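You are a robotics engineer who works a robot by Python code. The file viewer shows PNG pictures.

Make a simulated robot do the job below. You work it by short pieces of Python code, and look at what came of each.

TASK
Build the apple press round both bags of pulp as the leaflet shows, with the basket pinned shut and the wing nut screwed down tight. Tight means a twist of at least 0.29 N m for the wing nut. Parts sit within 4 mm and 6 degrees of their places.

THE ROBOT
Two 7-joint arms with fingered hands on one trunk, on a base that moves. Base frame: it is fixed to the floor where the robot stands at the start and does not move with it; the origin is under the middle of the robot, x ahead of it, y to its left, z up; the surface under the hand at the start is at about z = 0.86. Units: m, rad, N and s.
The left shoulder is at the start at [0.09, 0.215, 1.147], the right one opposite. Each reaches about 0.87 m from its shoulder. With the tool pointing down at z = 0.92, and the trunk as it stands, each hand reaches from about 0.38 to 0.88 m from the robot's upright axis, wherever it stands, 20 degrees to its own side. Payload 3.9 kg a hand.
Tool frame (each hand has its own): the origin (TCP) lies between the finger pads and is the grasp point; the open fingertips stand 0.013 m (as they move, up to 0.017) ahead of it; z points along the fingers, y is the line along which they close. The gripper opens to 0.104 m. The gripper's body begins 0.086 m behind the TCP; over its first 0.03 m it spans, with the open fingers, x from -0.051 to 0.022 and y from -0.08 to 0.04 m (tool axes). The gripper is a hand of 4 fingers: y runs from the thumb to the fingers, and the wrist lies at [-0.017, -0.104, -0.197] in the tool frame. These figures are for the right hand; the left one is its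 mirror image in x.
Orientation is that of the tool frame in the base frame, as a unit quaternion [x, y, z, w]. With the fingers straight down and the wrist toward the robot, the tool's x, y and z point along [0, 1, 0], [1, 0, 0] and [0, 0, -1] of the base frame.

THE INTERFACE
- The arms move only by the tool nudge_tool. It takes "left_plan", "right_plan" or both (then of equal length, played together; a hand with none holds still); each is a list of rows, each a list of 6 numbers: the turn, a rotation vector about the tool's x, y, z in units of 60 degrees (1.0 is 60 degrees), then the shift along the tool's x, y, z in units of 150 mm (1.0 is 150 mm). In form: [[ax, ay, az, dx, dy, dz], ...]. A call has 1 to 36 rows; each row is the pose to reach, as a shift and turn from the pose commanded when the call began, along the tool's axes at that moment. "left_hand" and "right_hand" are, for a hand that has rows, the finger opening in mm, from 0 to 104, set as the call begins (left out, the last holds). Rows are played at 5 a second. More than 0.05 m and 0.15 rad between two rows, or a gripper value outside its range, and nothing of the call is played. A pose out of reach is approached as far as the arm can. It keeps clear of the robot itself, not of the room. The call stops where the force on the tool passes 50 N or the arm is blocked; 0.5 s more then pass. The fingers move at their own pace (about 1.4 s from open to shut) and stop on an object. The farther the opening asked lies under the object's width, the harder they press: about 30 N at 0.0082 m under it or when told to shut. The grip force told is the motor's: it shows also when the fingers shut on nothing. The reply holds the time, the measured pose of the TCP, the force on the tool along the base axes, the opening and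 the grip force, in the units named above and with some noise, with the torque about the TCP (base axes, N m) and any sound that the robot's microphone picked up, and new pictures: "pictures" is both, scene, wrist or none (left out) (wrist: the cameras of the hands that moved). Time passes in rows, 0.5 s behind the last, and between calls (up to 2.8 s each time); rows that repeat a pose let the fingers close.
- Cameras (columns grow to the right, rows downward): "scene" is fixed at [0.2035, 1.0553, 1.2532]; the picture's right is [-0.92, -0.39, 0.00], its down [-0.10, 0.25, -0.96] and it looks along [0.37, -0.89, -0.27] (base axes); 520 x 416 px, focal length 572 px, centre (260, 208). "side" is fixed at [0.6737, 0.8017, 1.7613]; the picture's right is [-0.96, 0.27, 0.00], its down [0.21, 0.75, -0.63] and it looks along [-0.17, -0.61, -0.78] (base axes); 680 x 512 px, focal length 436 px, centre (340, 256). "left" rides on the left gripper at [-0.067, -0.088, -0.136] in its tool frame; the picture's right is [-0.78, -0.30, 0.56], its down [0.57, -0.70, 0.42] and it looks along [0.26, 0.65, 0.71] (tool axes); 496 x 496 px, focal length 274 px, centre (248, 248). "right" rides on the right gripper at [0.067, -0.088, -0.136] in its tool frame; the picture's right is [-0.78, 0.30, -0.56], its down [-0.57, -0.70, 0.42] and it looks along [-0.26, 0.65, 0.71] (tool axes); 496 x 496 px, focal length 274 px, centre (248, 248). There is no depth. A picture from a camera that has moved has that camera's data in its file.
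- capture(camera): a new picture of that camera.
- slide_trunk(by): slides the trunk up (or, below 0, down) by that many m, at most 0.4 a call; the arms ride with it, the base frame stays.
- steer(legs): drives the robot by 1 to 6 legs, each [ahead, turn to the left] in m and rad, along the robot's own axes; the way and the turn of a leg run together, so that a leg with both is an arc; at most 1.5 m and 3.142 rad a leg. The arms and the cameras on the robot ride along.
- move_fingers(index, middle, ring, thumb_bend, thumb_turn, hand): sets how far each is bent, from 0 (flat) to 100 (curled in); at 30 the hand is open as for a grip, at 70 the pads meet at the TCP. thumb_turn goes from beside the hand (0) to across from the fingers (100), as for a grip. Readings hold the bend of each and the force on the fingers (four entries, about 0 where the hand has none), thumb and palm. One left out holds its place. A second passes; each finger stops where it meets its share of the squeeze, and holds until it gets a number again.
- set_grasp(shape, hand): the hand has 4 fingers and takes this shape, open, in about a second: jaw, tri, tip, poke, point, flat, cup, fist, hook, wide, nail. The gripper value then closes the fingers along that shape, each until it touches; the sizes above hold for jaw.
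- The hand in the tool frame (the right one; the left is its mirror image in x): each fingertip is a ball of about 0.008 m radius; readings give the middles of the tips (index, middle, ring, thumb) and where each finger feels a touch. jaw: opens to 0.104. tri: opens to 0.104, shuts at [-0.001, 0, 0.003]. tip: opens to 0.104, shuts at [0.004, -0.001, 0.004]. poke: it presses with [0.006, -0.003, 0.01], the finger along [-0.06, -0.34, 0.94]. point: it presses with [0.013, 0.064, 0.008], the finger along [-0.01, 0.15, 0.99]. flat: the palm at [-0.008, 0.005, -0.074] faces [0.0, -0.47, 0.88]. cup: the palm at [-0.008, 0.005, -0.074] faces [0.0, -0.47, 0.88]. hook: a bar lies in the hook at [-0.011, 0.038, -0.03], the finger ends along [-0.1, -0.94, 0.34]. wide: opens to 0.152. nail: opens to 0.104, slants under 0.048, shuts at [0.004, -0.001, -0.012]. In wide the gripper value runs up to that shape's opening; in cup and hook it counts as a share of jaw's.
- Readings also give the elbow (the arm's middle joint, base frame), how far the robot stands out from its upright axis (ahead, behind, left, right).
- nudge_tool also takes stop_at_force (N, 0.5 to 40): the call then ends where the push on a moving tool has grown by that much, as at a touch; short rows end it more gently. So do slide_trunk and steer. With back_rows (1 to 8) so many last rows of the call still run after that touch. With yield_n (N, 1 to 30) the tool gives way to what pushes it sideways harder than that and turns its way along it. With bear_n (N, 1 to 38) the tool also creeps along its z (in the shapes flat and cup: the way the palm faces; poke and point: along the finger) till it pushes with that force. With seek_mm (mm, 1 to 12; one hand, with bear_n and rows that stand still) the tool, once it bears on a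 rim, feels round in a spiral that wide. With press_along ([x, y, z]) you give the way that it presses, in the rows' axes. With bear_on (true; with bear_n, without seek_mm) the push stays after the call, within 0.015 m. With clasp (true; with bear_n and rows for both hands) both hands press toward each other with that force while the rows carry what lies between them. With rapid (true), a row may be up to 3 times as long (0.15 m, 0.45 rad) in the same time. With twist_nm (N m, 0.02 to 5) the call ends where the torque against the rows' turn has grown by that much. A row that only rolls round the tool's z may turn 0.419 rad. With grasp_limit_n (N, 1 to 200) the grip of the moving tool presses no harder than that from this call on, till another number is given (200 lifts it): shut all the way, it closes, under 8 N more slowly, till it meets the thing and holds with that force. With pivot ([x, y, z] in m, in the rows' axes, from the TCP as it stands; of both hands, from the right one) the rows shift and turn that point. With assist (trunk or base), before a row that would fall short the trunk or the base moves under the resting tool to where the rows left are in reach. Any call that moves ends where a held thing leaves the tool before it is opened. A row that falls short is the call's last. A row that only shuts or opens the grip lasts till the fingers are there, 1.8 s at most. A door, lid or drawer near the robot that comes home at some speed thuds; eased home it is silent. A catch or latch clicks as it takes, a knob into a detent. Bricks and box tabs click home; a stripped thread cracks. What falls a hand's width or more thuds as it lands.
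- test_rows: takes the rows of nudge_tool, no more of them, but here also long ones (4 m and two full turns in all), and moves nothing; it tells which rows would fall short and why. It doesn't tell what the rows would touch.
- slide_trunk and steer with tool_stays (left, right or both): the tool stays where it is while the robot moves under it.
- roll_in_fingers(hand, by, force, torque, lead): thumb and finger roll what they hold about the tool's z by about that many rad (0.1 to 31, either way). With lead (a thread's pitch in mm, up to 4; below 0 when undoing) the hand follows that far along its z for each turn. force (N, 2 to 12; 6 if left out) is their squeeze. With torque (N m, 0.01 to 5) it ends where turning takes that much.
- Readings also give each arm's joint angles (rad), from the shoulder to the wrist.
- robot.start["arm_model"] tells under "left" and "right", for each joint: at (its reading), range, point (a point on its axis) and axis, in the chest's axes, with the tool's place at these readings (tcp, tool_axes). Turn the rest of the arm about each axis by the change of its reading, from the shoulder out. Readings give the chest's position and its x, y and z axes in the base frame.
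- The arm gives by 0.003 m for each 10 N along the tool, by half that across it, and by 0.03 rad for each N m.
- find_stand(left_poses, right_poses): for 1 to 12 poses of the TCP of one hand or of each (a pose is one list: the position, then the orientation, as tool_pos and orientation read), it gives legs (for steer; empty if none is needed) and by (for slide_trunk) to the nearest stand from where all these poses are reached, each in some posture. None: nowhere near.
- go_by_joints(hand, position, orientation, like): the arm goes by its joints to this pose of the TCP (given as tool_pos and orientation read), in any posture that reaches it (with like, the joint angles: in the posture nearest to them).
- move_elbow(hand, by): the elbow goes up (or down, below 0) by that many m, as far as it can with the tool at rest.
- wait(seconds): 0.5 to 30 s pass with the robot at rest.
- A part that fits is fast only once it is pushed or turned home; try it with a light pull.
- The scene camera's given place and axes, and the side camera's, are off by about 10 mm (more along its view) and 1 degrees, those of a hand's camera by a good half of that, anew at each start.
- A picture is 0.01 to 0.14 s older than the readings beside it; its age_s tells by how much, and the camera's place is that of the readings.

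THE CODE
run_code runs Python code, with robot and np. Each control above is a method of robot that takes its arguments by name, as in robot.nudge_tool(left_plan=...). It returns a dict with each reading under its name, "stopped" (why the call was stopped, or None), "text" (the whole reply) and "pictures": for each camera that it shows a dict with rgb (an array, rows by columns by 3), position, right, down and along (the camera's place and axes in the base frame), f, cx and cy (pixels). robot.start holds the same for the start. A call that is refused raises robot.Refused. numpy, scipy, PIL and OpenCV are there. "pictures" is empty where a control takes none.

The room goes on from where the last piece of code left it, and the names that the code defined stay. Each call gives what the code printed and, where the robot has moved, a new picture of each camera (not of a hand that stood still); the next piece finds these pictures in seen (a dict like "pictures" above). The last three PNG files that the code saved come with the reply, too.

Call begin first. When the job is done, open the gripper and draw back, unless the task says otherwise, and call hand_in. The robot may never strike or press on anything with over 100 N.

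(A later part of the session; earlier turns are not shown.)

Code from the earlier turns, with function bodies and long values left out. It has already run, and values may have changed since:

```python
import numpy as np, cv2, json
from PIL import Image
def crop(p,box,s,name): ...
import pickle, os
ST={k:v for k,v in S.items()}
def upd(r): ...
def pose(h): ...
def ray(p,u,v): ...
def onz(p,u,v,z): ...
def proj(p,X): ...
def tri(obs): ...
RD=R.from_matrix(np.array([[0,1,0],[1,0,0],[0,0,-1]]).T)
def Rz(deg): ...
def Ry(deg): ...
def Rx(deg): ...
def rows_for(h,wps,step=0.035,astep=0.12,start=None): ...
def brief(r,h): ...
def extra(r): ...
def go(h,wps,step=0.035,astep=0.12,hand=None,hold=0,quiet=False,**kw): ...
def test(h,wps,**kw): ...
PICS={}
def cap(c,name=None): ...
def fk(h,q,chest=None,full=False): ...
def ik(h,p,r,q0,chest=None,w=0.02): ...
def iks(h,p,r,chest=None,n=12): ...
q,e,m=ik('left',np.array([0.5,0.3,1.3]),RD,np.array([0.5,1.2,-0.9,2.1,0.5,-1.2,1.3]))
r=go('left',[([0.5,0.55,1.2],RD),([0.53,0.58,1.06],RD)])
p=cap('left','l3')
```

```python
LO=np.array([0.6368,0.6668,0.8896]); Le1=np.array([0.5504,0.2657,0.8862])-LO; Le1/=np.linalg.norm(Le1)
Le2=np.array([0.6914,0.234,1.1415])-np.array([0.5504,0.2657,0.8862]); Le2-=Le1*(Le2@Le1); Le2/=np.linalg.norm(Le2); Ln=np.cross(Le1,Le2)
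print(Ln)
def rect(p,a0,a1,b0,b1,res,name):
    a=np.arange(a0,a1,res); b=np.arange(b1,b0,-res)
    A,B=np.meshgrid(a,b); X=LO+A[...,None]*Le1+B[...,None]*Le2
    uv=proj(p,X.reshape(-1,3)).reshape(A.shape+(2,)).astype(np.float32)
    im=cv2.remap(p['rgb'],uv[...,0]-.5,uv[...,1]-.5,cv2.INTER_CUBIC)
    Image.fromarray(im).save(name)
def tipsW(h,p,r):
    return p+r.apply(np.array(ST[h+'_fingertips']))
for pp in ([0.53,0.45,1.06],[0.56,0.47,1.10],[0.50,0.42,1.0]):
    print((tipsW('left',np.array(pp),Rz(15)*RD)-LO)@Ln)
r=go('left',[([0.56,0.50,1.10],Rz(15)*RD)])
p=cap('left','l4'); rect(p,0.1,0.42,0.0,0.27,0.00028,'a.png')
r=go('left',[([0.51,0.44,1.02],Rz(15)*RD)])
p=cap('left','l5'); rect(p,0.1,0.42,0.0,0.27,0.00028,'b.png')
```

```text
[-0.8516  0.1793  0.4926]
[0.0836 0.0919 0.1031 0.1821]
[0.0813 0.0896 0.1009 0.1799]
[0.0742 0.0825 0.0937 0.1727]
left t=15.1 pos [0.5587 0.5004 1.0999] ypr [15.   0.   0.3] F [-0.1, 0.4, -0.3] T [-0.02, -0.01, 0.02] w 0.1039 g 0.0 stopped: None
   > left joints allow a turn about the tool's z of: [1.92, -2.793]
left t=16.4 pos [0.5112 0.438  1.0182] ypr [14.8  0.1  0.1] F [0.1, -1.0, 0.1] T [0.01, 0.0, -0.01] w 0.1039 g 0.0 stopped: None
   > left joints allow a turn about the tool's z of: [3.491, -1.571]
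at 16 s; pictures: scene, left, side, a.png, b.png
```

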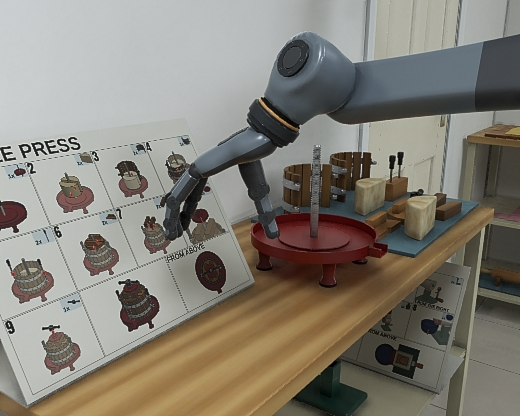

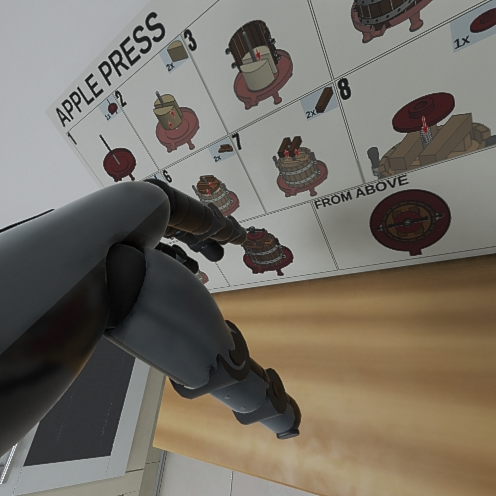

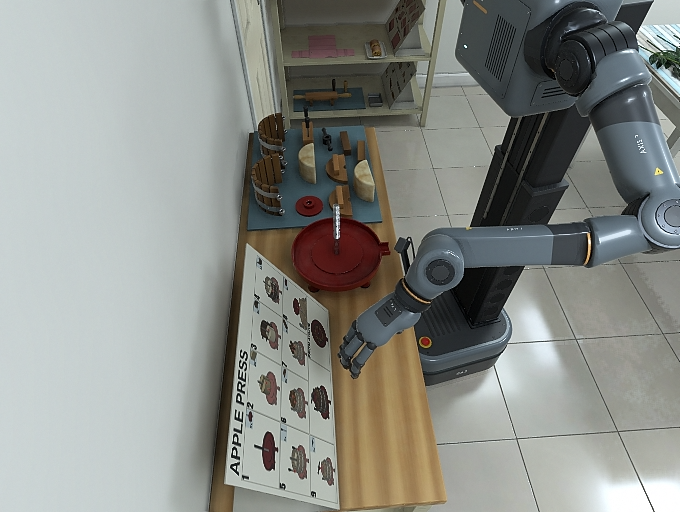

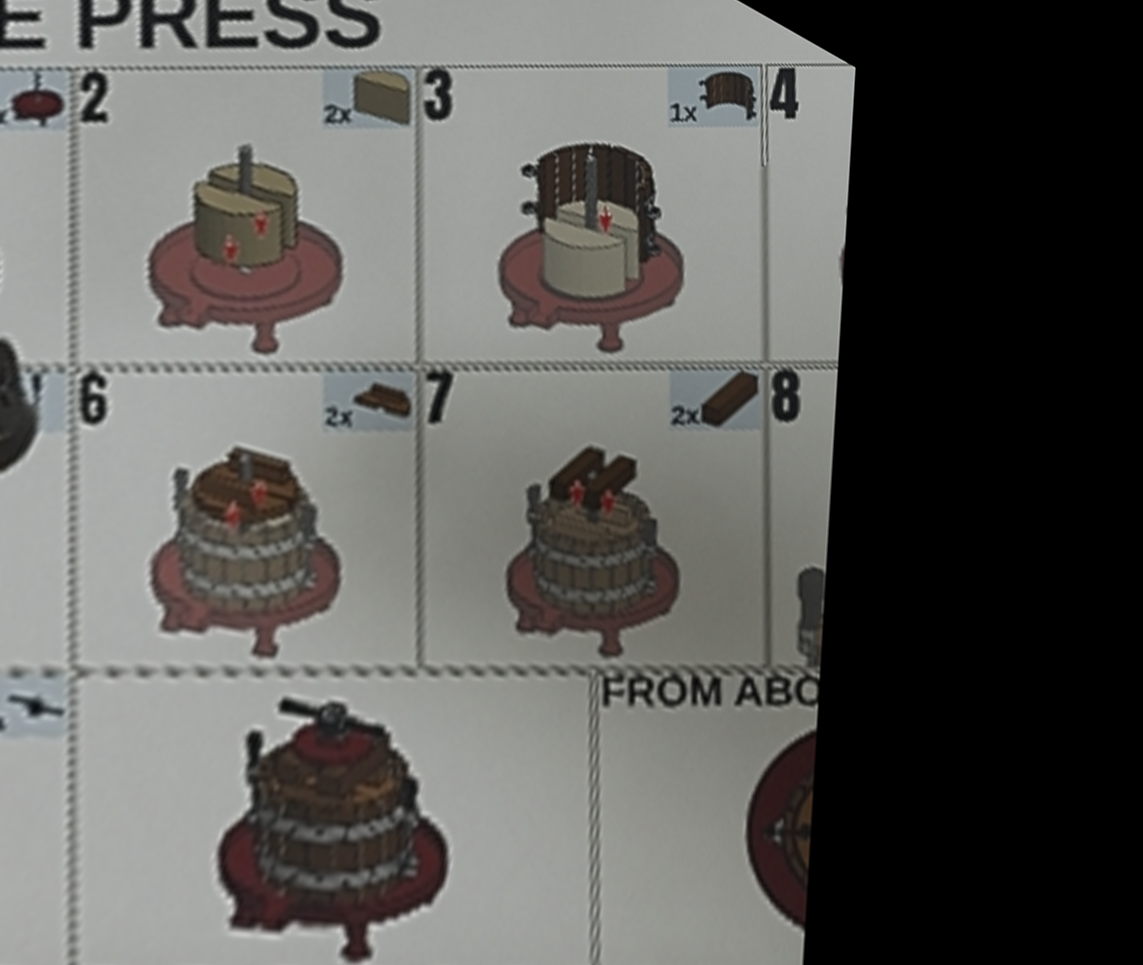

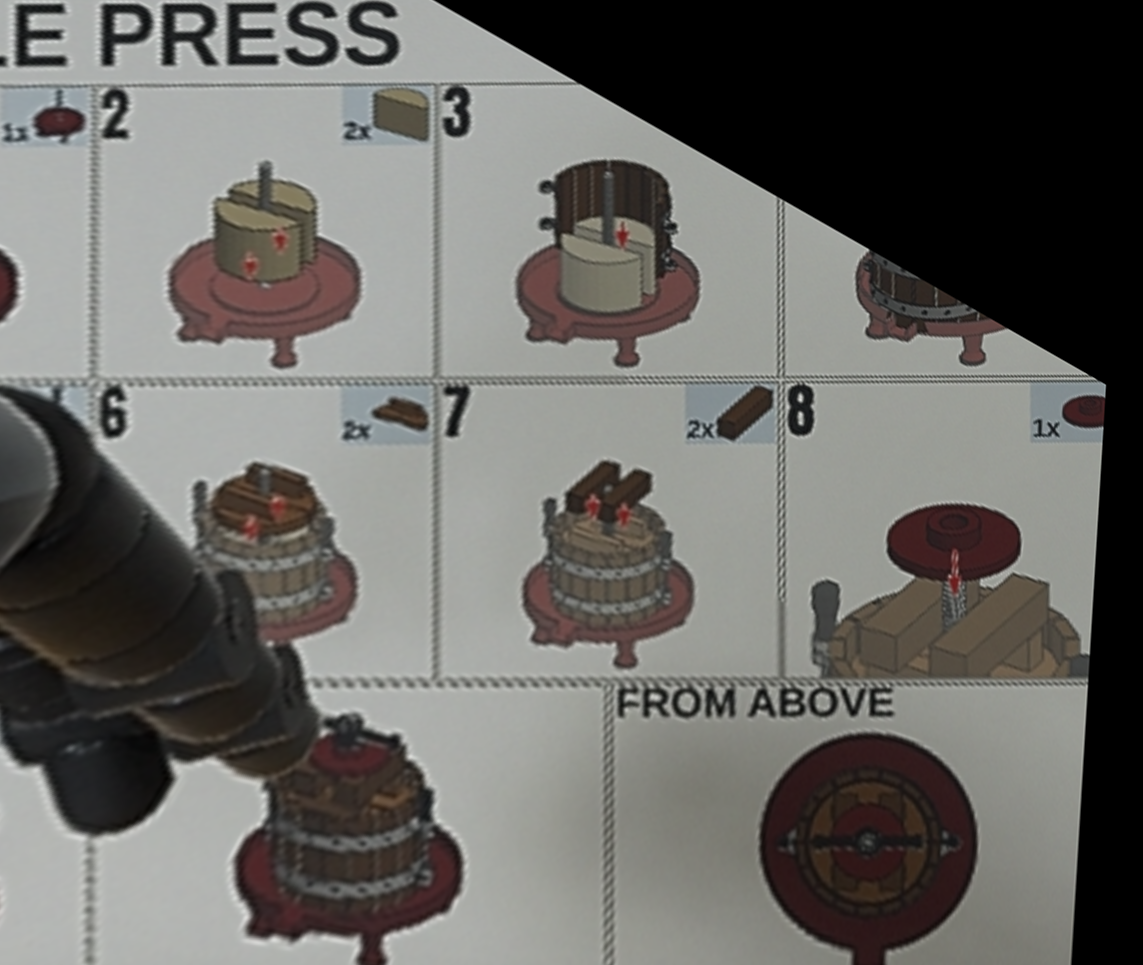

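```python
r=go('left',[([0.55,0.42,1.09],Rz(20)*RD)])
p=cap('left','l6'); rect(p,0.2,0.42,0.1,0.27,0.0002,'a.png')
r=go('left',[([0.51,0.43,1.0],Rz(20)*RD),([0.52,0.44,0.96],Rz(30)*RD)])
p=cap('left','l7'); rect(p,0.2,0.42,-0.02,0.17,0.0002,'b.png')
r=go('left',[([0.52,0.5,1.0],Rz(20)*RD),([0.60,0.69,1.04],Rz(20)*RD)])
p=cap('left','l8'); rect(p,0.0,0.25,0.0,0.2,0.00022,'c.png')
```

```text
left t=17.5 pos [0.5508 0.4209 1.0926] ypr [20.  -0.  -0.3] F [0.4, -0.6, 0.2] T [0.01, -0.04, -0.03] w 0.1039 g 0.1 stopped: None
   > left joints allow a turn about the tool's z of: [3.665, -1.222]
left t=18.9 pos [0.519  0.4407 0.9595] ypr [30.  -0.2 -0. ] F [0.2, -0.3, -0.3] T [0.0, 0.02, 0.01] w 0.1039 g 0.1 stopped: None
   > left joints allow a turn about the tool's z of: [0.873, -2.793]
left t=21.2 pos [0.6007 0.6896 1.0401] ypr [20.   0.4  0.3] F [0.1, 0.0, 0.1] T [0.0, -0.01, -0.04] w 0.1039 g 0.1 stopped: None
   > left joints allow a turn about the tool's z of: [0.0, -1.222]
at 21 s; pictures: scene, left, side, a.png, b.png, c.png
```

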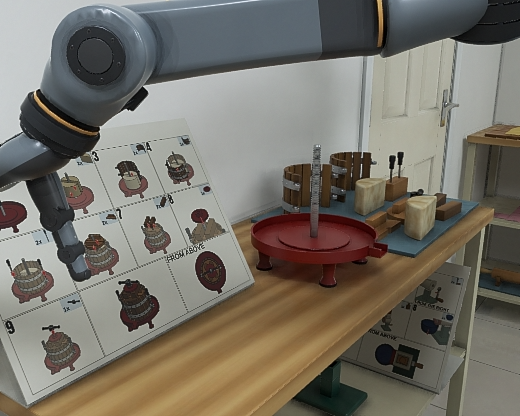

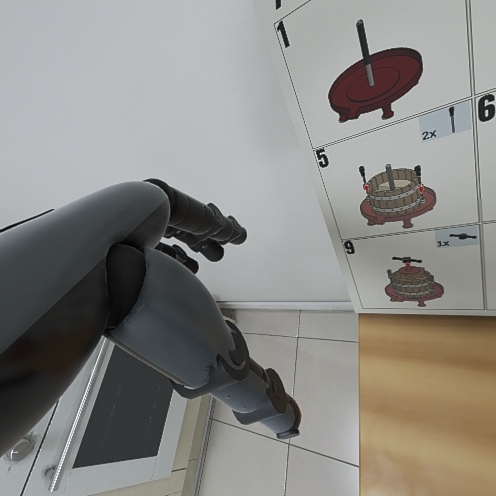

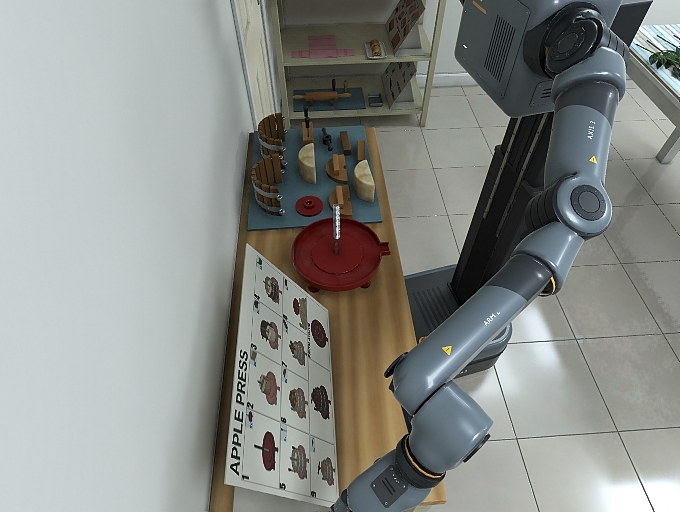

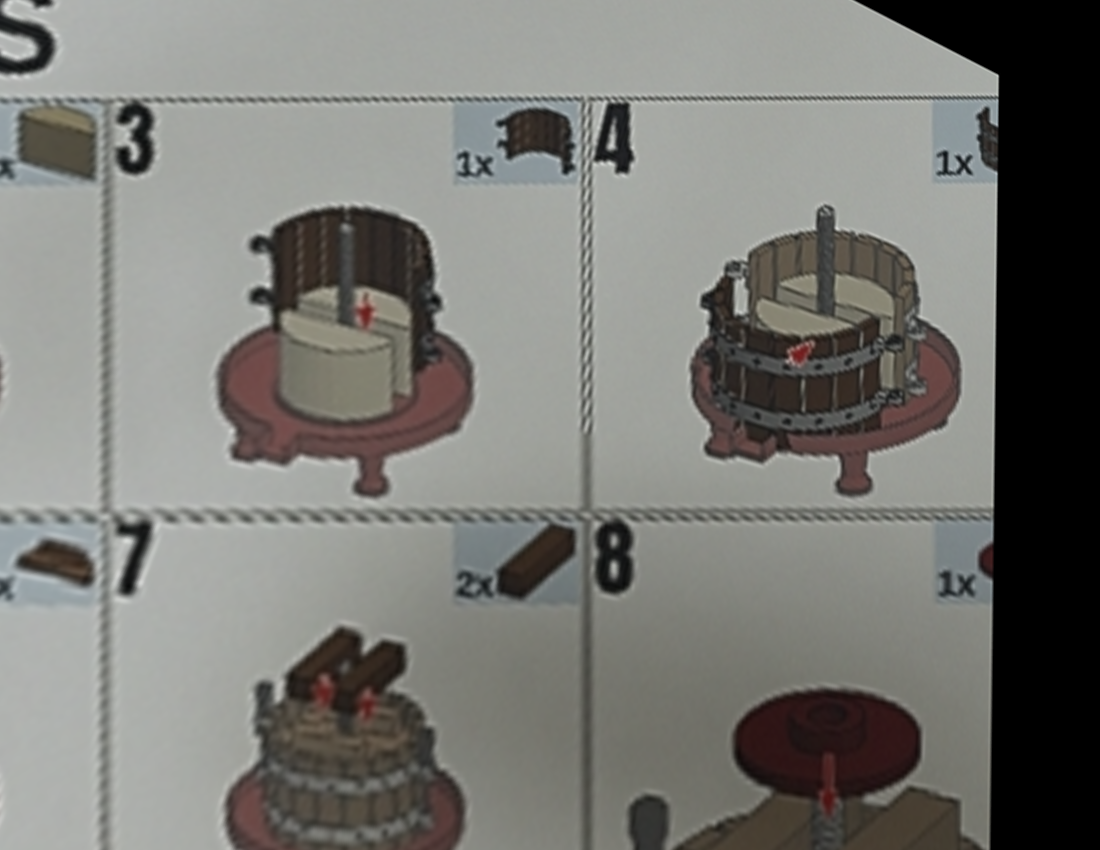

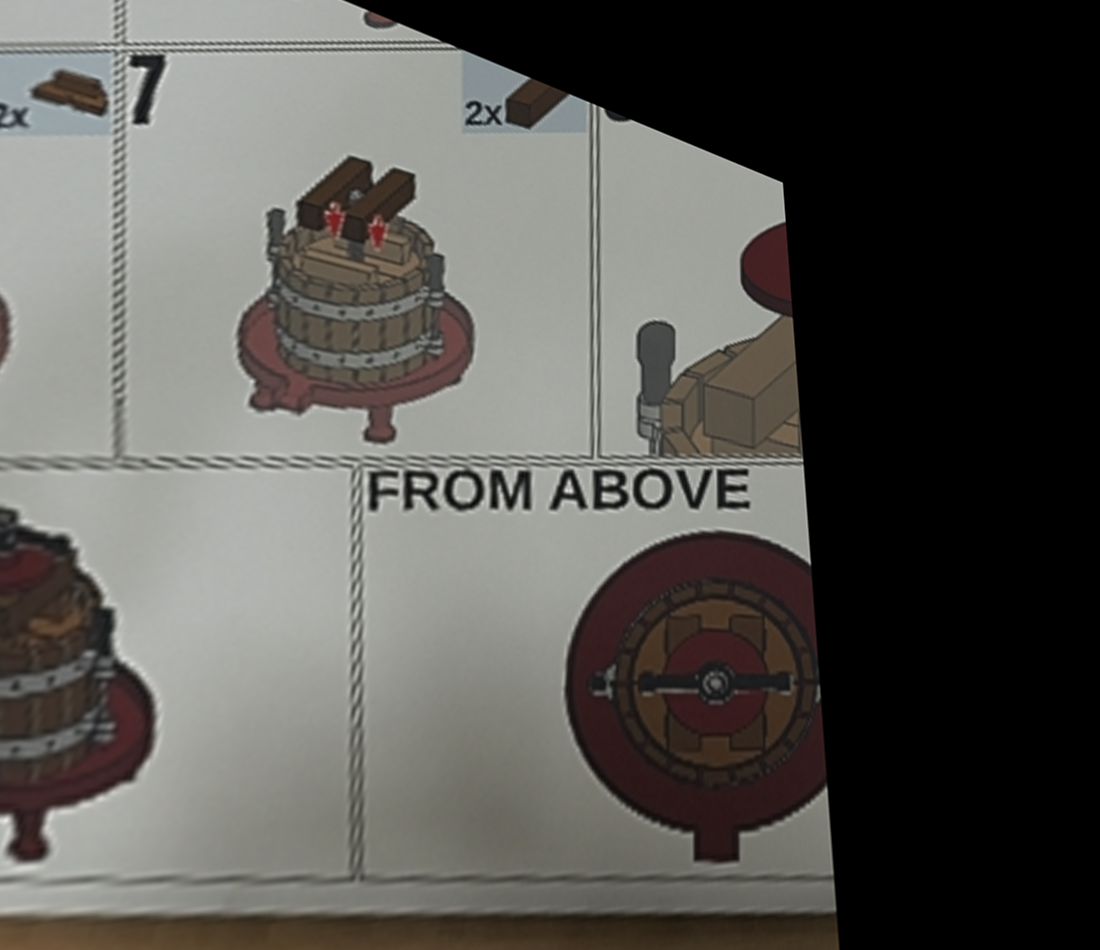

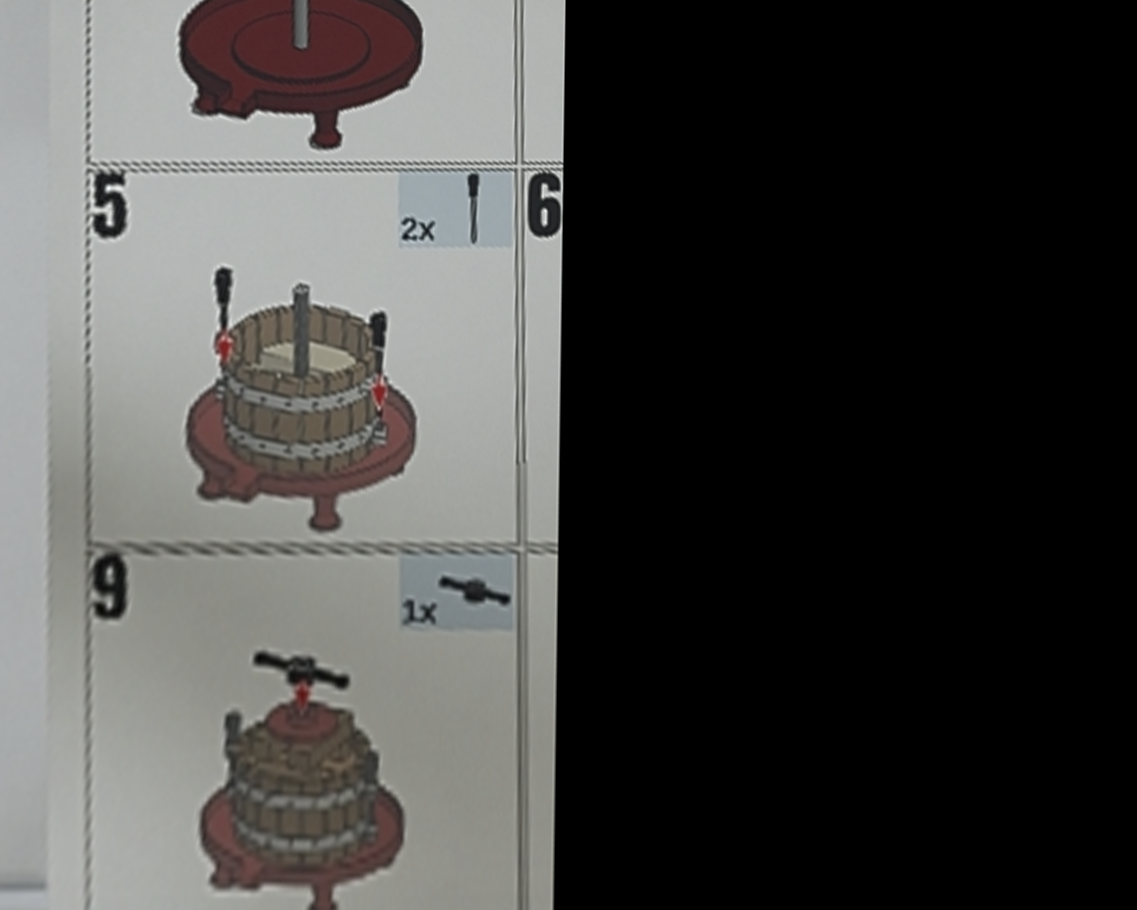

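```python
def capw(h,name):
    p=cap(h,name); return p
def sheet(names,fn,cols=3,s=1):
    ims=[PICS[n]['rgb'] for n in names]
    H=max(i.shape[0] for i in ims);W=max(i.shape[1] for i in ims)
    rows=(len(ims)+cols-1)//cols
    out=np.zeros((H*rows,W*cols,3),np.uint8)
    for k,i in enumerate(ims):
        out[(k//cols)*H:(k//cols)*H+i.shape[0],(k%cols)*W:(k%cols)*W+i.shape[1]]=i
        cv2.putText(out,names[k],((k%cols)*W+5,(k//cols)*H+15),0,0.5,(255,0,0),1)
    Image.fromarray(out).resize((int(out.shape[1]*s),int(out.shape[0]*s))).save(fn)
r=go('left',[([0.5,0.6,1.1],Rz(10)*RD),([0.48,0.42,1.2],Rz(-20)*RD)]); capw('left','l9')
r=go('left',[([0.45,0.32,1.18],Rz(-50)*RD)]); capw('left','l10')
r=go('left',[([0.50,0.22,1.2],Rz(-10)*RD)]); capw('left','l11')
r=go('left',[([0.5,0.08,1.2],Rz(-30)*RD)]); capw('left','l12')
r=go('left',[([0.5,0.03,1.18],Rz(-70)*RD)]); capw('left','l13')
r=go('left',[([0.5,-0.05,1.15],Rz(-20)*RD)]); capw('left','l14')
sheet(['l9','l10','l11','l12','l13','l14'],'a.png')
print(ST['left_joint angles'])
```

```text
left t=24.0 pos [0.4783 0.4224 1.1993] ypr [-20.   -0.2   0.1] F [0.1, 0.0, 0.1] T [0.02, -0.01, -0.01] w 0.1039 g 0.1 stopped: None
   > left joints allow a turn about the tool's z of: [3.142, -2.793]
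left t=25.5 pos [0.45   0.3186 1.18  ] ypr [-50.4   0.1   0.1] F [0.0, 0.4, 0.4] T [0.03, -0.02, 0.05] w 0.1039 g 0.1 stopped: None
   > left joints allow a turn about the tool's z of: [3.142, -2.967]
left t=27.2 pos [0.4999 0.2194 1.2009] ypr [-10.   -0.2  -0.5] F [-0.1, 1.3, 0.1] T [0.01, 0.01, 0.01] w 0.1039 g 0.0 stopped: None
   > left joints allow a turn about the tool's z of: [0.349, -1.222]
left t=28.5 pos [0.5015 0.0788 1.1993] ypr [-29.7   0.5   0.3] F [-0.1, -0.2, -0.1] T [0.02, 0.02, -0.03] w 0.1039 g 0.2 stopped: None
   > left joints allow a turn about the tool's z of: [0.175, -0.349]
left t=29.7 pos [0.4991 0.0559 1.1901] ypr [-50.5   0.   -0.1] F [-0.2, -0.3, -0.4] T [-0.02, 0.01, -0.01] w 0.1039 g 0.0 stopped: None
   > left hand out of reach, approached as far as the arm can: row 4 (row 4: joint 1, 2 at its end (1 is at the shoulder); short by 0.009 m and 0.105 rad)
   > left joints allow a turn about the tool's z of: [0.0, -0.175]
left t=30.4 pos [0.4978 0.0559 1.191 ] ypr [-50.5   0.   -0.1] F [0.3, -0.3, 0.7] T [0.02, -0.02, -0.01] w 0.1039 g 0.0 stopped: None
   > left hand out of reach, approached as far as the arm can: row 1 (row 1: joint 1, 2 at its end (1 is at the shoulder); short by 0.022 m and 0.105 rad)
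   > left joints allow a turn about the tool's z of: [0.0, -0.175]
[-1.147, 2.564, 1.08, 2.171, 1.422, -0.421, 0.604]
at 30 s; pictures: scene, left, side, a.png
```

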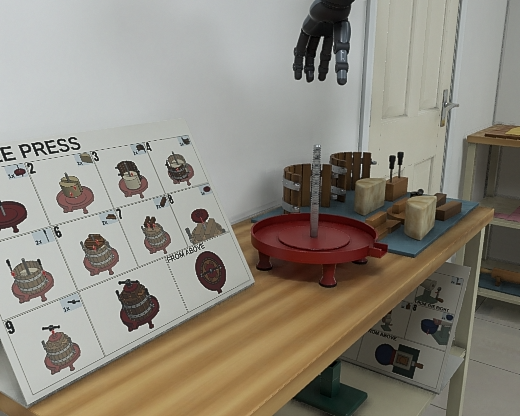

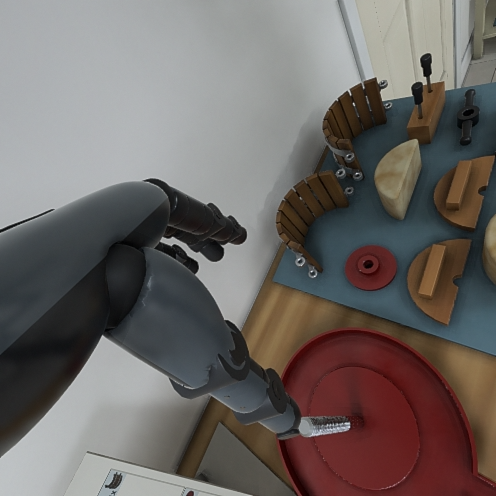

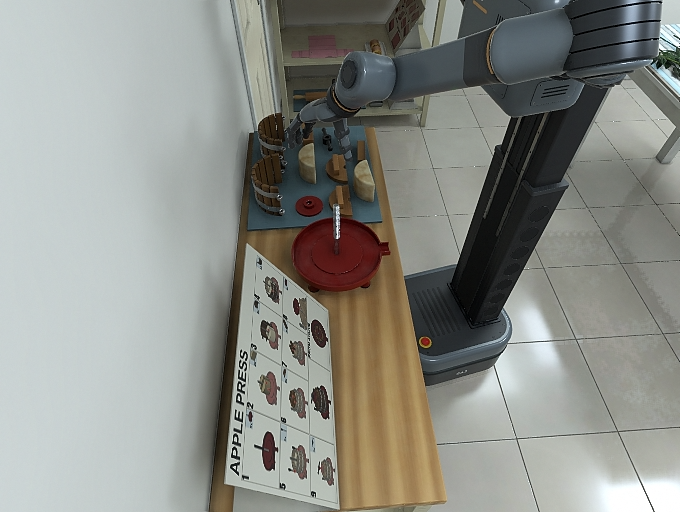

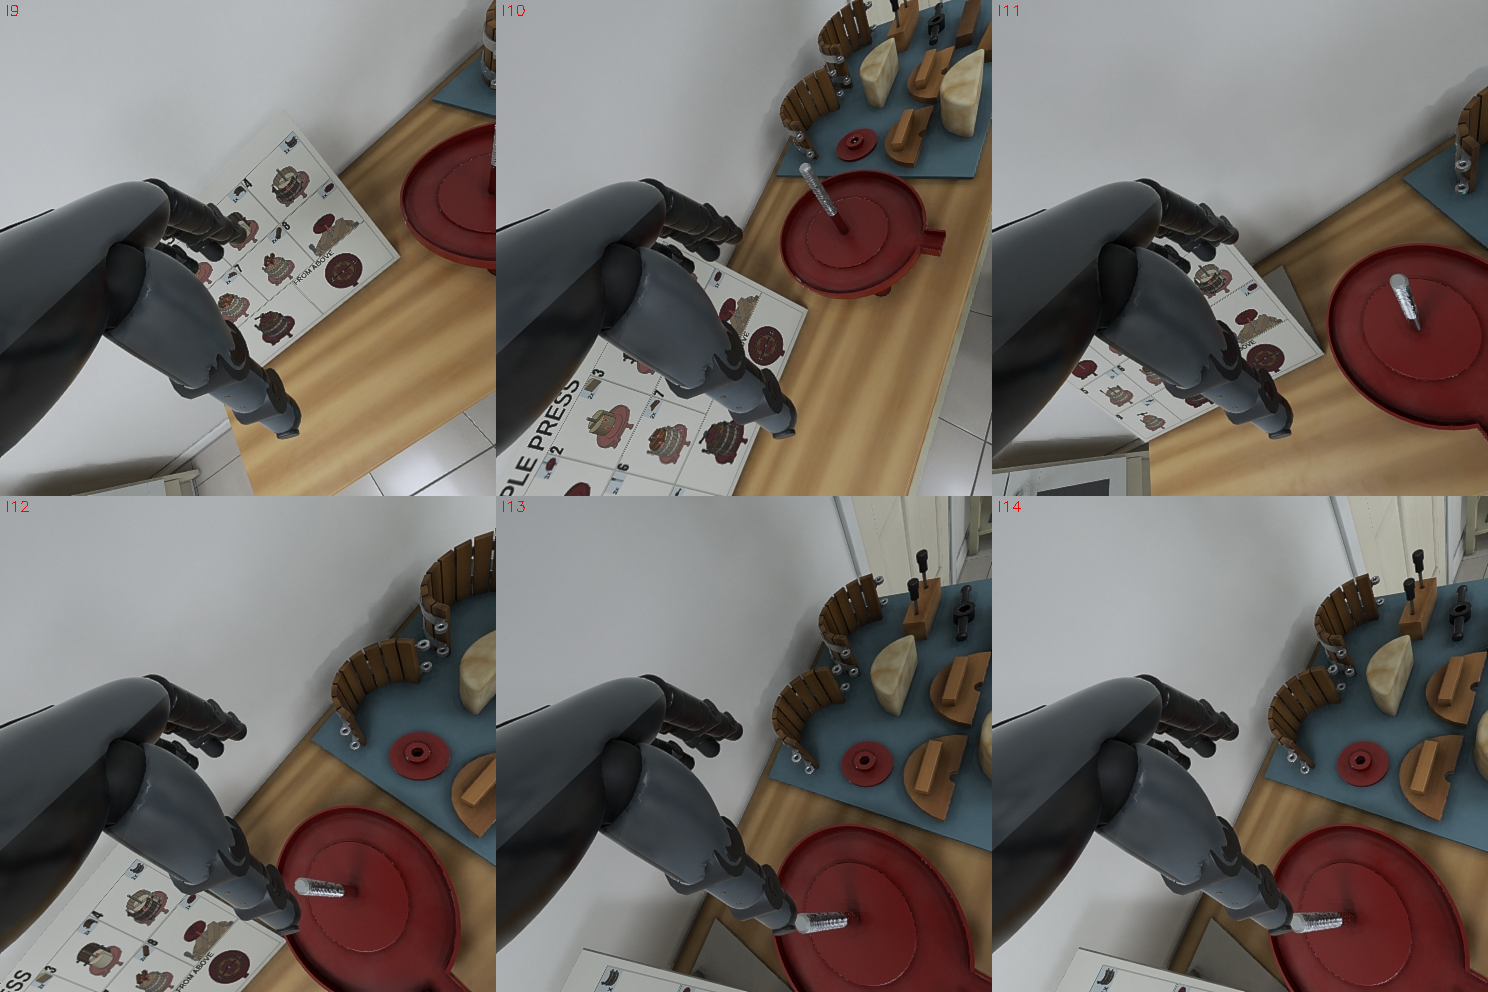

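```python
r=go('left',[([0.48,0.25,1.22],Rz(-30)*RD)])
def repose(h,p,r,q0,w=0.02):
    q,e,m=ik(h,np.array(p),r,np.array(q0),w=w);print('ik',q,e,m)
    rr=upd(robot.go_by_joints(hand=h,position=[float(x) for x in p],orientation=[float(x) for x in r.as_quat()],like=[float(x) for x in q])); brief(rr,h);extra(rr); print(ST[h+'_joint angles'])
for o in iks('left',[0.45,0.42,1.18],Rz(-20)*RD,None,16): print('    ',np.round(o[0],2),round(o[1],2),o[2])
for o in iks('right',[0.45,-0.25,1.15],Rz(0)*RD,None,16): print('    ',np.round(o[0],2),round(o[1],2),o[2])
print(ST['chest position'],ST['trunk travel left (down, up)'])
```

```text
left t=32.1 pos [0.479  0.2508 1.2193] ypr [-29.8  -0.8  -0. ] F [1.0, 0.0, 0.4] T [0.0, -0.01, -0.03] w 0.1039 g 0.1 stopped: None
   > left joints allow a turn about the tool's z of: [1.745, -2.094]
     [ 1.96  0.08  2.17  1.91 -1.18 -1.51 -1.97] 0.39 [0.3601 0.1526 1.5021]
     [ 0.46  2.22 -1.08  2.02 -0.41  0.38  2.12] 0.35 [0.0582 0.4716 1.549 ]
     [-0.4   1.15  0.47  2.22  1.32 -1.2  -0.02] 0.29 [0.0153 0.4924 1.2939]
     [-0.39  1.22  0.49  1.85 -1.61  1.13  2.75] 0.25 [0.0224 0.5002 1.3134]
     [ 0.95  2.19 -1.29  2.29  1.84 -0.45 -0.06] 0.22 [0.0394 0.4809 1.5285]
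     [2.08 0.15 2.4  2.26 1.99 1.41 0.78] 0.17 [0.3493 0.1568 1.5348]
     [-0.62  2.21  0.43  2.2  -1.93  0.62 -1.96] 0.31 [ 0.1421 -0.455   1.5479]
     [ 0.37  1.75 -0.48  2.28 -2.04  0.92 -2.17] 0.23 [ 0.1191 -0.504   1.4466]
     [-0.06  0.47 -0.14  2.48  0.27 -1.68  0.44] 0.03 [ 0.0804 -0.3492  1.1352]
     [-0.6   2.13  0.18  2.5   0.63 -0.7   1.63] 0.02 [ 0.1261 -0.4716  1.5278]
     [-0.08  0.88 -0.18  2.51  0.48 -1.5   0.74] 0.0 [ 0.0765 -0.4407  1.2057]
     [-0.01  0.14  0.35  2.37 -2.82  1.76  3.  ] 0.0 [ 0.0928 -0.2711  1.1105]
[-0.0009, 0.0018, 1.3956] [-0.85, 0.09]
at 32 s; pictures: scene, left, side
```

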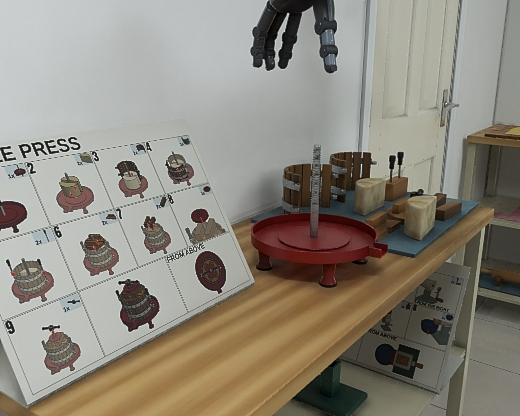

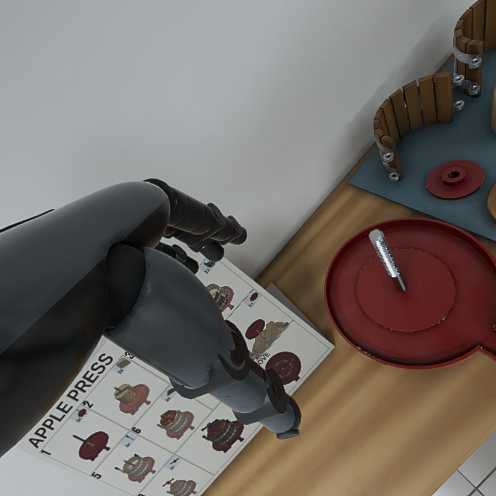

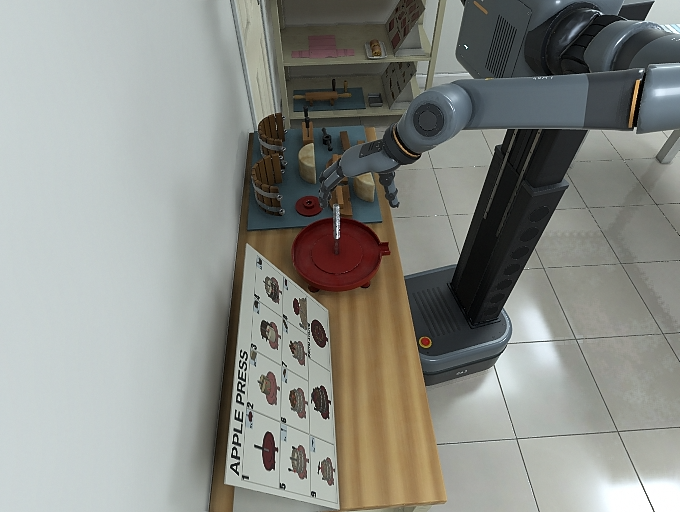

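```python
def yawrange(h,p,ch,base=RD,q0=None,y0=20):
    q0=np.array([0.3,0.8,-1.0,1.8,0,-1.0,1.3]) if q0 is None else q0
    q,e,m=ik(h,np.array(p),Rz(y0)*base,q0,ch)
    if e>0.01: return None
    out=[]
    for sg in (-1,1):
        qq=q;y=y0
        while abs(y-y0)<200:
            q2,e,m=ik(h,np.array(p),Rz(y+sg*10)*base,qq,ch)
            if e>0.01 or m<0.05 or np.abs(q2-qq).max()>0.9: break
            qq=q2;y+=sg*10
        out.append(y)
    return out
import time
t=time.time()
for ch in ([0,0,1.47],[-0.1,0,1.47],[-0.1,0,1.35]):
    print(ch,[yawrange('right',p,ch) for p in ([0.37,-0.09,0.93],[0.66,-0.27,0.96],[0.49,0.14,0.98],[0.49,0.14,1.15],[0.43,-0.05,1.1])],time.time()-t)
```

```text
[0, 0, 1.47] [[-110, 220], [-80, 60], [-50, 130], [-80, 180], [-60, 220]] 13.737334489822388
[-0.1, 0, 1.47] [[-130, 220], None, [-20, 80], [-60, 110], [-80, 220]] 24.069859266281128
[-0.1, 0, 1.35] [[-80, 220], [-60, 30], [-50, 110], [-70, 120], [-90, 220]] 34.961243629455566
at 32 s; pictures: none, as the robot has not moved
```

```python
PICS['l15']=seen['left']
r=upd(robot.slide_trunk(by=0.075)); print(ST['chest position'])
repose('left',[0.46,0.42,1.2],Rz(-10)*RD,[0.2,0.9,-0.5,2.1,0.6,-1.2,0.9])
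repose('right',[0.42,-0.3,1.17],Rz(20)*RD,[0.1,0.6,-0.5,2.3,0.3,-1.3,0.8])
capw('right','r2')
```

```text
[0.0, -0.0007, 1.472]
ik [-0.3722  1.0393  0.2891  2.2092  1.0271 -1.1255  0.1516] 0.000116982483004096 0.30409384468989353
left t=35.8 pos [0.461  0.4209 1.1997] ypr [-10.1   0.    0. ] F [-0.1, -0.4, 0.0] T [0.02, 0.01, -0.02] w 0.1039 g 0.0 stopped: None
[-0.37, 1.033, 0.286, 2.21, 1.025, -1.127, 0.148]
ik [-0.4343  1.0454  0.0487  2.451   0.8078 -1.0511  0.2807] 0.0002968102426188221 0.062293069746719
right t=37.7 pos [ 0.4201 -0.299   1.1704] ypr [19.9  0.2 -0.3] F [0.2, 0.4, 0.0] T [0.01, 0.02, -0.02] w 0.1037 g 0.0 stopped: None
[-0.433, 1.028, 0.042, 2.456, 0.789, -1.065, 0.278]
at 38 s; pictures: scene, right, left, side
```

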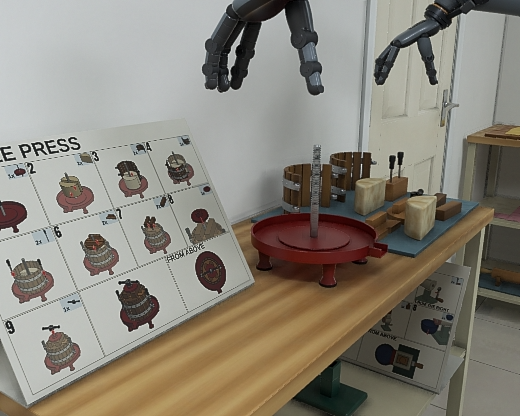

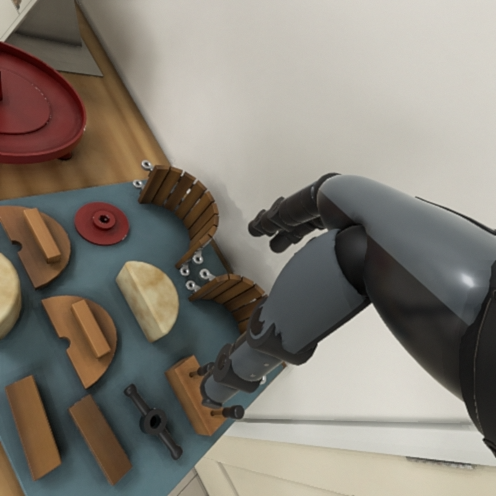

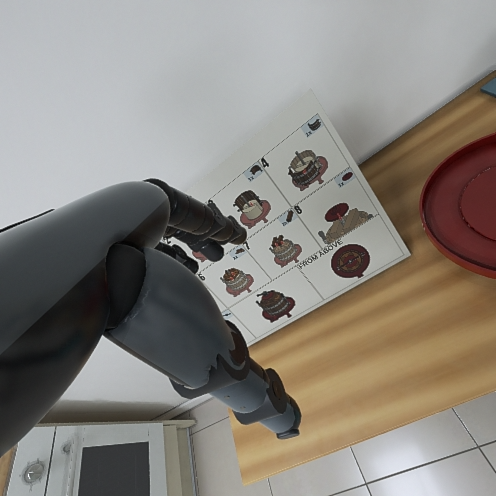

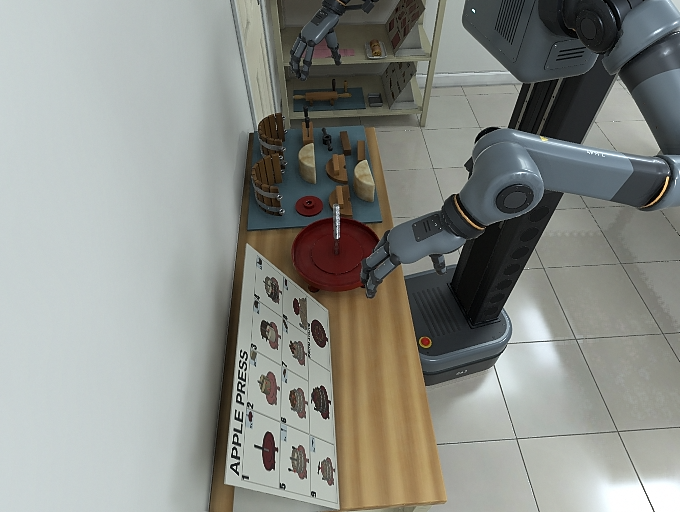

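```python
PICS['l16']=seen['left']
def safe_go(h,wps,**kw):
    rows=rows_for(h,wps,0.05,0.15)
    t=robot.test_rows(**{h+'_plan':rows[:36]})['text']
    if 'every row is in reach' not in t:
        print('NOT REACH',t); return None
    return go(h,wps,**kw)
views=[([0.42,-0.38,1.07],Rz(10)*RD),([0.50,-0.33,1.08],Rz(50)*RD),([0.45,-0.22,1.06],Rz(10)*RD),([0.52,-0.2,1.08],Rz(-20)*RD),([0.52,-0.1,1.08],Rz(70)*RD),([0.42,-0.1,1.06],Rz(30)*RD)]
for i,v in enumerate(views):
    r=safe_go('right',[v],quiet=True)
    if r is not None: brief(r,'right');print(ST['right_joint angles']); capw('right','r%d'%(3+i))
sheet([n for n in ['r3','r4','r5','r6','r7','r8'] if n in PICS],'a.png')
```

```text
right t=39.0 pos [ 0.419  -0.3805  1.0692] ypr [10.1 -0.1  0.2] F [-0.4, 0.5, 0.0] T [0.03, -0.04, -0.02] w 0.1037 g 0.0 stopped: None
[-0.496, 0.906, -0.017, 2.162, 0.686, -0.834, 0.195]
right t=40.7 pos [ 0.5009 -0.33    1.079 ] ypr [49.8 -0.  -0.1] F [-0.1, 0.5, -0.7] T [0.0, 0.0, -0.01] w 0.1037 g 0.1 stopped: None
[0.016, 1.093, -0.264, 1.885, 1.377, -0.939, -0.586]
right t=42.5 pos [ 0.4493 -0.2202  1.0606] ypr [10.3  0.   0.4] F [-1.0, 0.4, -0.2] T [0.0, 0.01, 0.0] w 0.1037 g 0.0 stopped: None
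[-0.222, 0.693, -0.438, 2.192, 0.206, -1.058, 0.52]
right t=44.1 pos [ 0.5199 -0.1996  1.0814] ypr [-20.5  -0.   -0.6] F [-0.4, -0.1, 0.1] T [0.01, 0.01, 0.0] w 0.1037 g 0.1 stopped: None
[0.042, 0.382, -0.503, 1.957, -0.169, -1.414, 0.953]
right t=47.2 pos [ 0.5192 -0.0997  1.0799] ypr [70.5 -0.2 -0.1] F [1.0, 1.4, -0.2] T [0.03, 0.02, -0.01] w 0.1037 g 0.1 stopped: None
[0.394, 0.731, -0.648, 1.869, 1.114, -1.096, -0.49]
right t=48.8 pos [ 0.4208 -0.0997  1.0595] ypr [29.6 -0.1 -0.2] F [0.4, -0.7, 0.7] T [-0.02, 0.01, 0.03] w 0.1037 g 0.1 stopped: None
[-0.115, 0.602, -0.686, 2.217, 0.164, -1.1, 0.358]
at 49 s; pictures: scene, right, side, a.png
```

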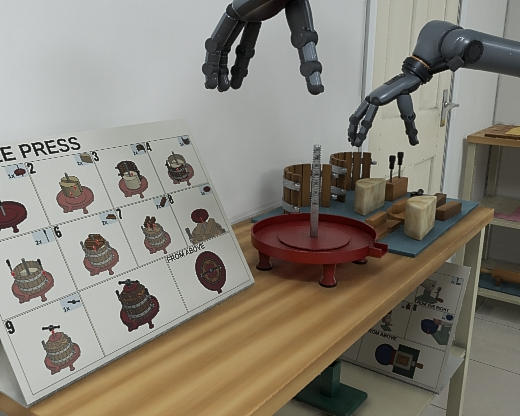

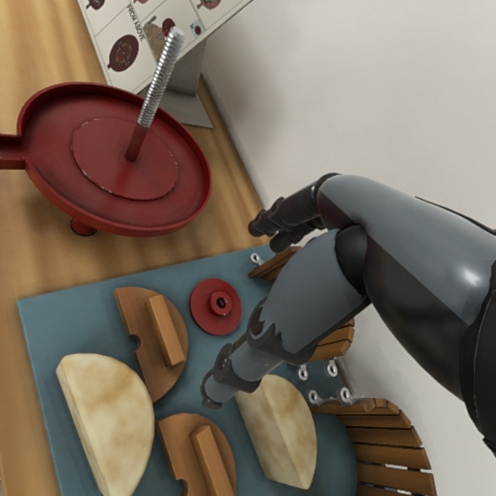

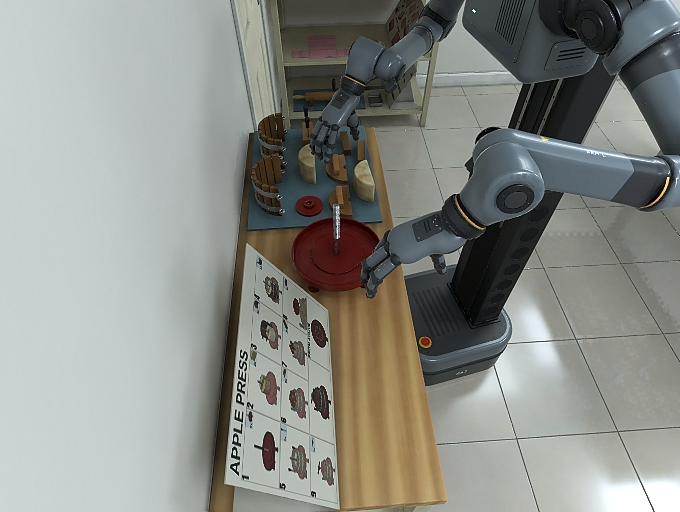

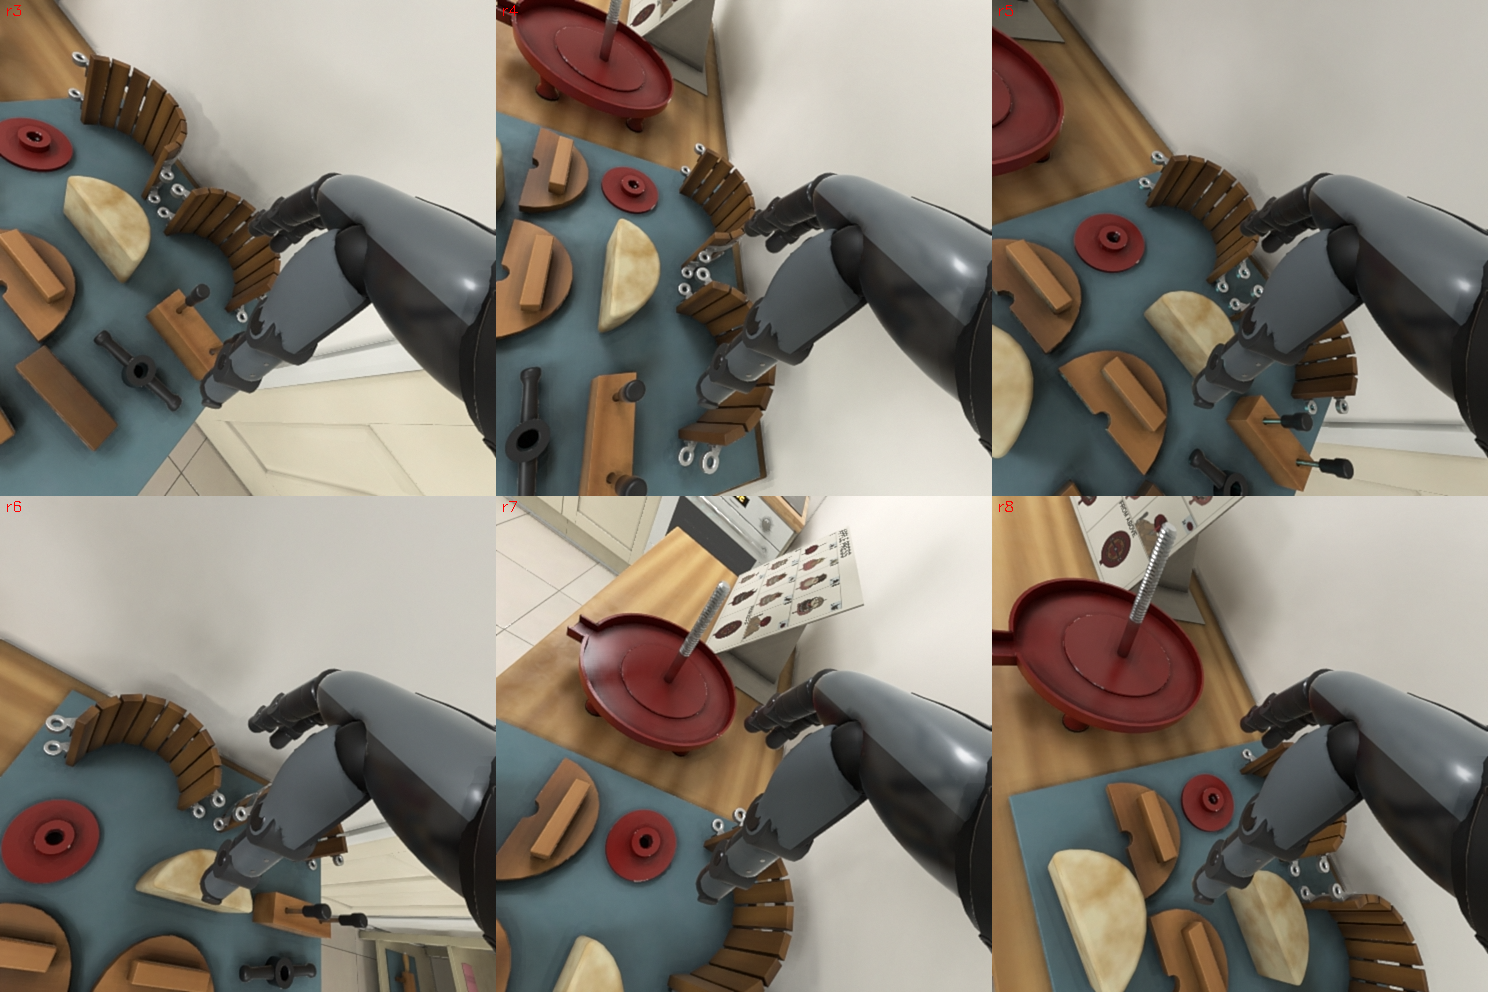

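```python
r=go('left',[([0.44,0.55,1.2],Rz(-10)*RD)],quiet=True); capw('left','l17')
views=[([0.43,0.0,1.16],Rz(50)*RD),([0.5,0.1,1.18],Rz(90)*RD),([0.5,0.16,1.18],Rz(40)*RD),([0.52,0.08,1.18],Rz(-10)*RD),([0.45,0.0,1.14],Rz(-20)*RD),([0.40,-0.15,1.1],Rz(60)*RD)]
for i,v in enumerate(views):
    r=safe_go('right',[v],quiet=True)
    if r is not None: brief(r,'right');print(ST['right_joint angles']); capw('right','r%d'%(9+i))
sheet([n for n in ['r9','r10','r11','r12','r13','r14'] if n in PICS],'a.png')
pickle.dump(PICS,open('pics.pkl','wb'))
```

```text
right t=51.8 pos [0.4305 0.     1.161 ] ypr [49.9  0.3 -0.2] F [-0.5, 0.4, 0.5] T [0.0, -0.04, 0.03] w 0.1037 g 0.1 stopped: None
[0.262, 0.503, -0.771, 2.276, 0.45, -1.391, 0.229]
right t=53.6 pos [0.4994 0.1006 1.1787] ypr [90.1 -0.1  0.2] F [0.1, -0.6, -0.2] T [-0.04, -0.01, -0.01] w 0.1037 g 0.1 stopped: None
[0.752, 0.316, -0.768, 1.735, 1.091, -1.361, -0.438]
right t=55.8 pos [0.4989 0.16   1.1814] ypr [40.1 -0.3  0.2] F [0.0, 0.1, 0.1] T [-0.01, 0.03, -0.01] w 0.1037 g 0.0 stopped: None
[0.789, 0.216, -1.038, 1.766, 0.412, -1.337, 0.693]
right t=57.9 pos [0.5203 0.0802 1.1799] ypr [-10.1   0.1   0.1] F [0.1, 0.8, 0.9] T [-0.01, 0.03, -0.02] w 0.1037 g 0.0 stopped: None
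[0.77, 0.209, -1.068, 1.758, 0.14, -1.777, 1.429]
right t=59.2 pos [ 0.4514 -0.0001  1.1408] ypr [-19.8  -0.   -0.2] F [-0.1, 0.1, 0.6] T [-0.01, -0.01, 0.03] w 0.1037 g 0.1 stopped: None
[0.52, 0.391, -1.134, 2.044, -0.023, -1.894, 1.58]
right t=62.0 pos [ 0.4004 -0.152   1.0982] ypr [59.9  0.1 -0.5] F [0.6, -0.4, 0.9] T [0.03, 0.01, 0.0] w 0.1037 g 0.1 stopped: None
[0.52, 1.459, -1.199, 2.386, 0.82, -0.527, 0.229]
at 62 s; pictures: scene, right, left, side, a.png
```

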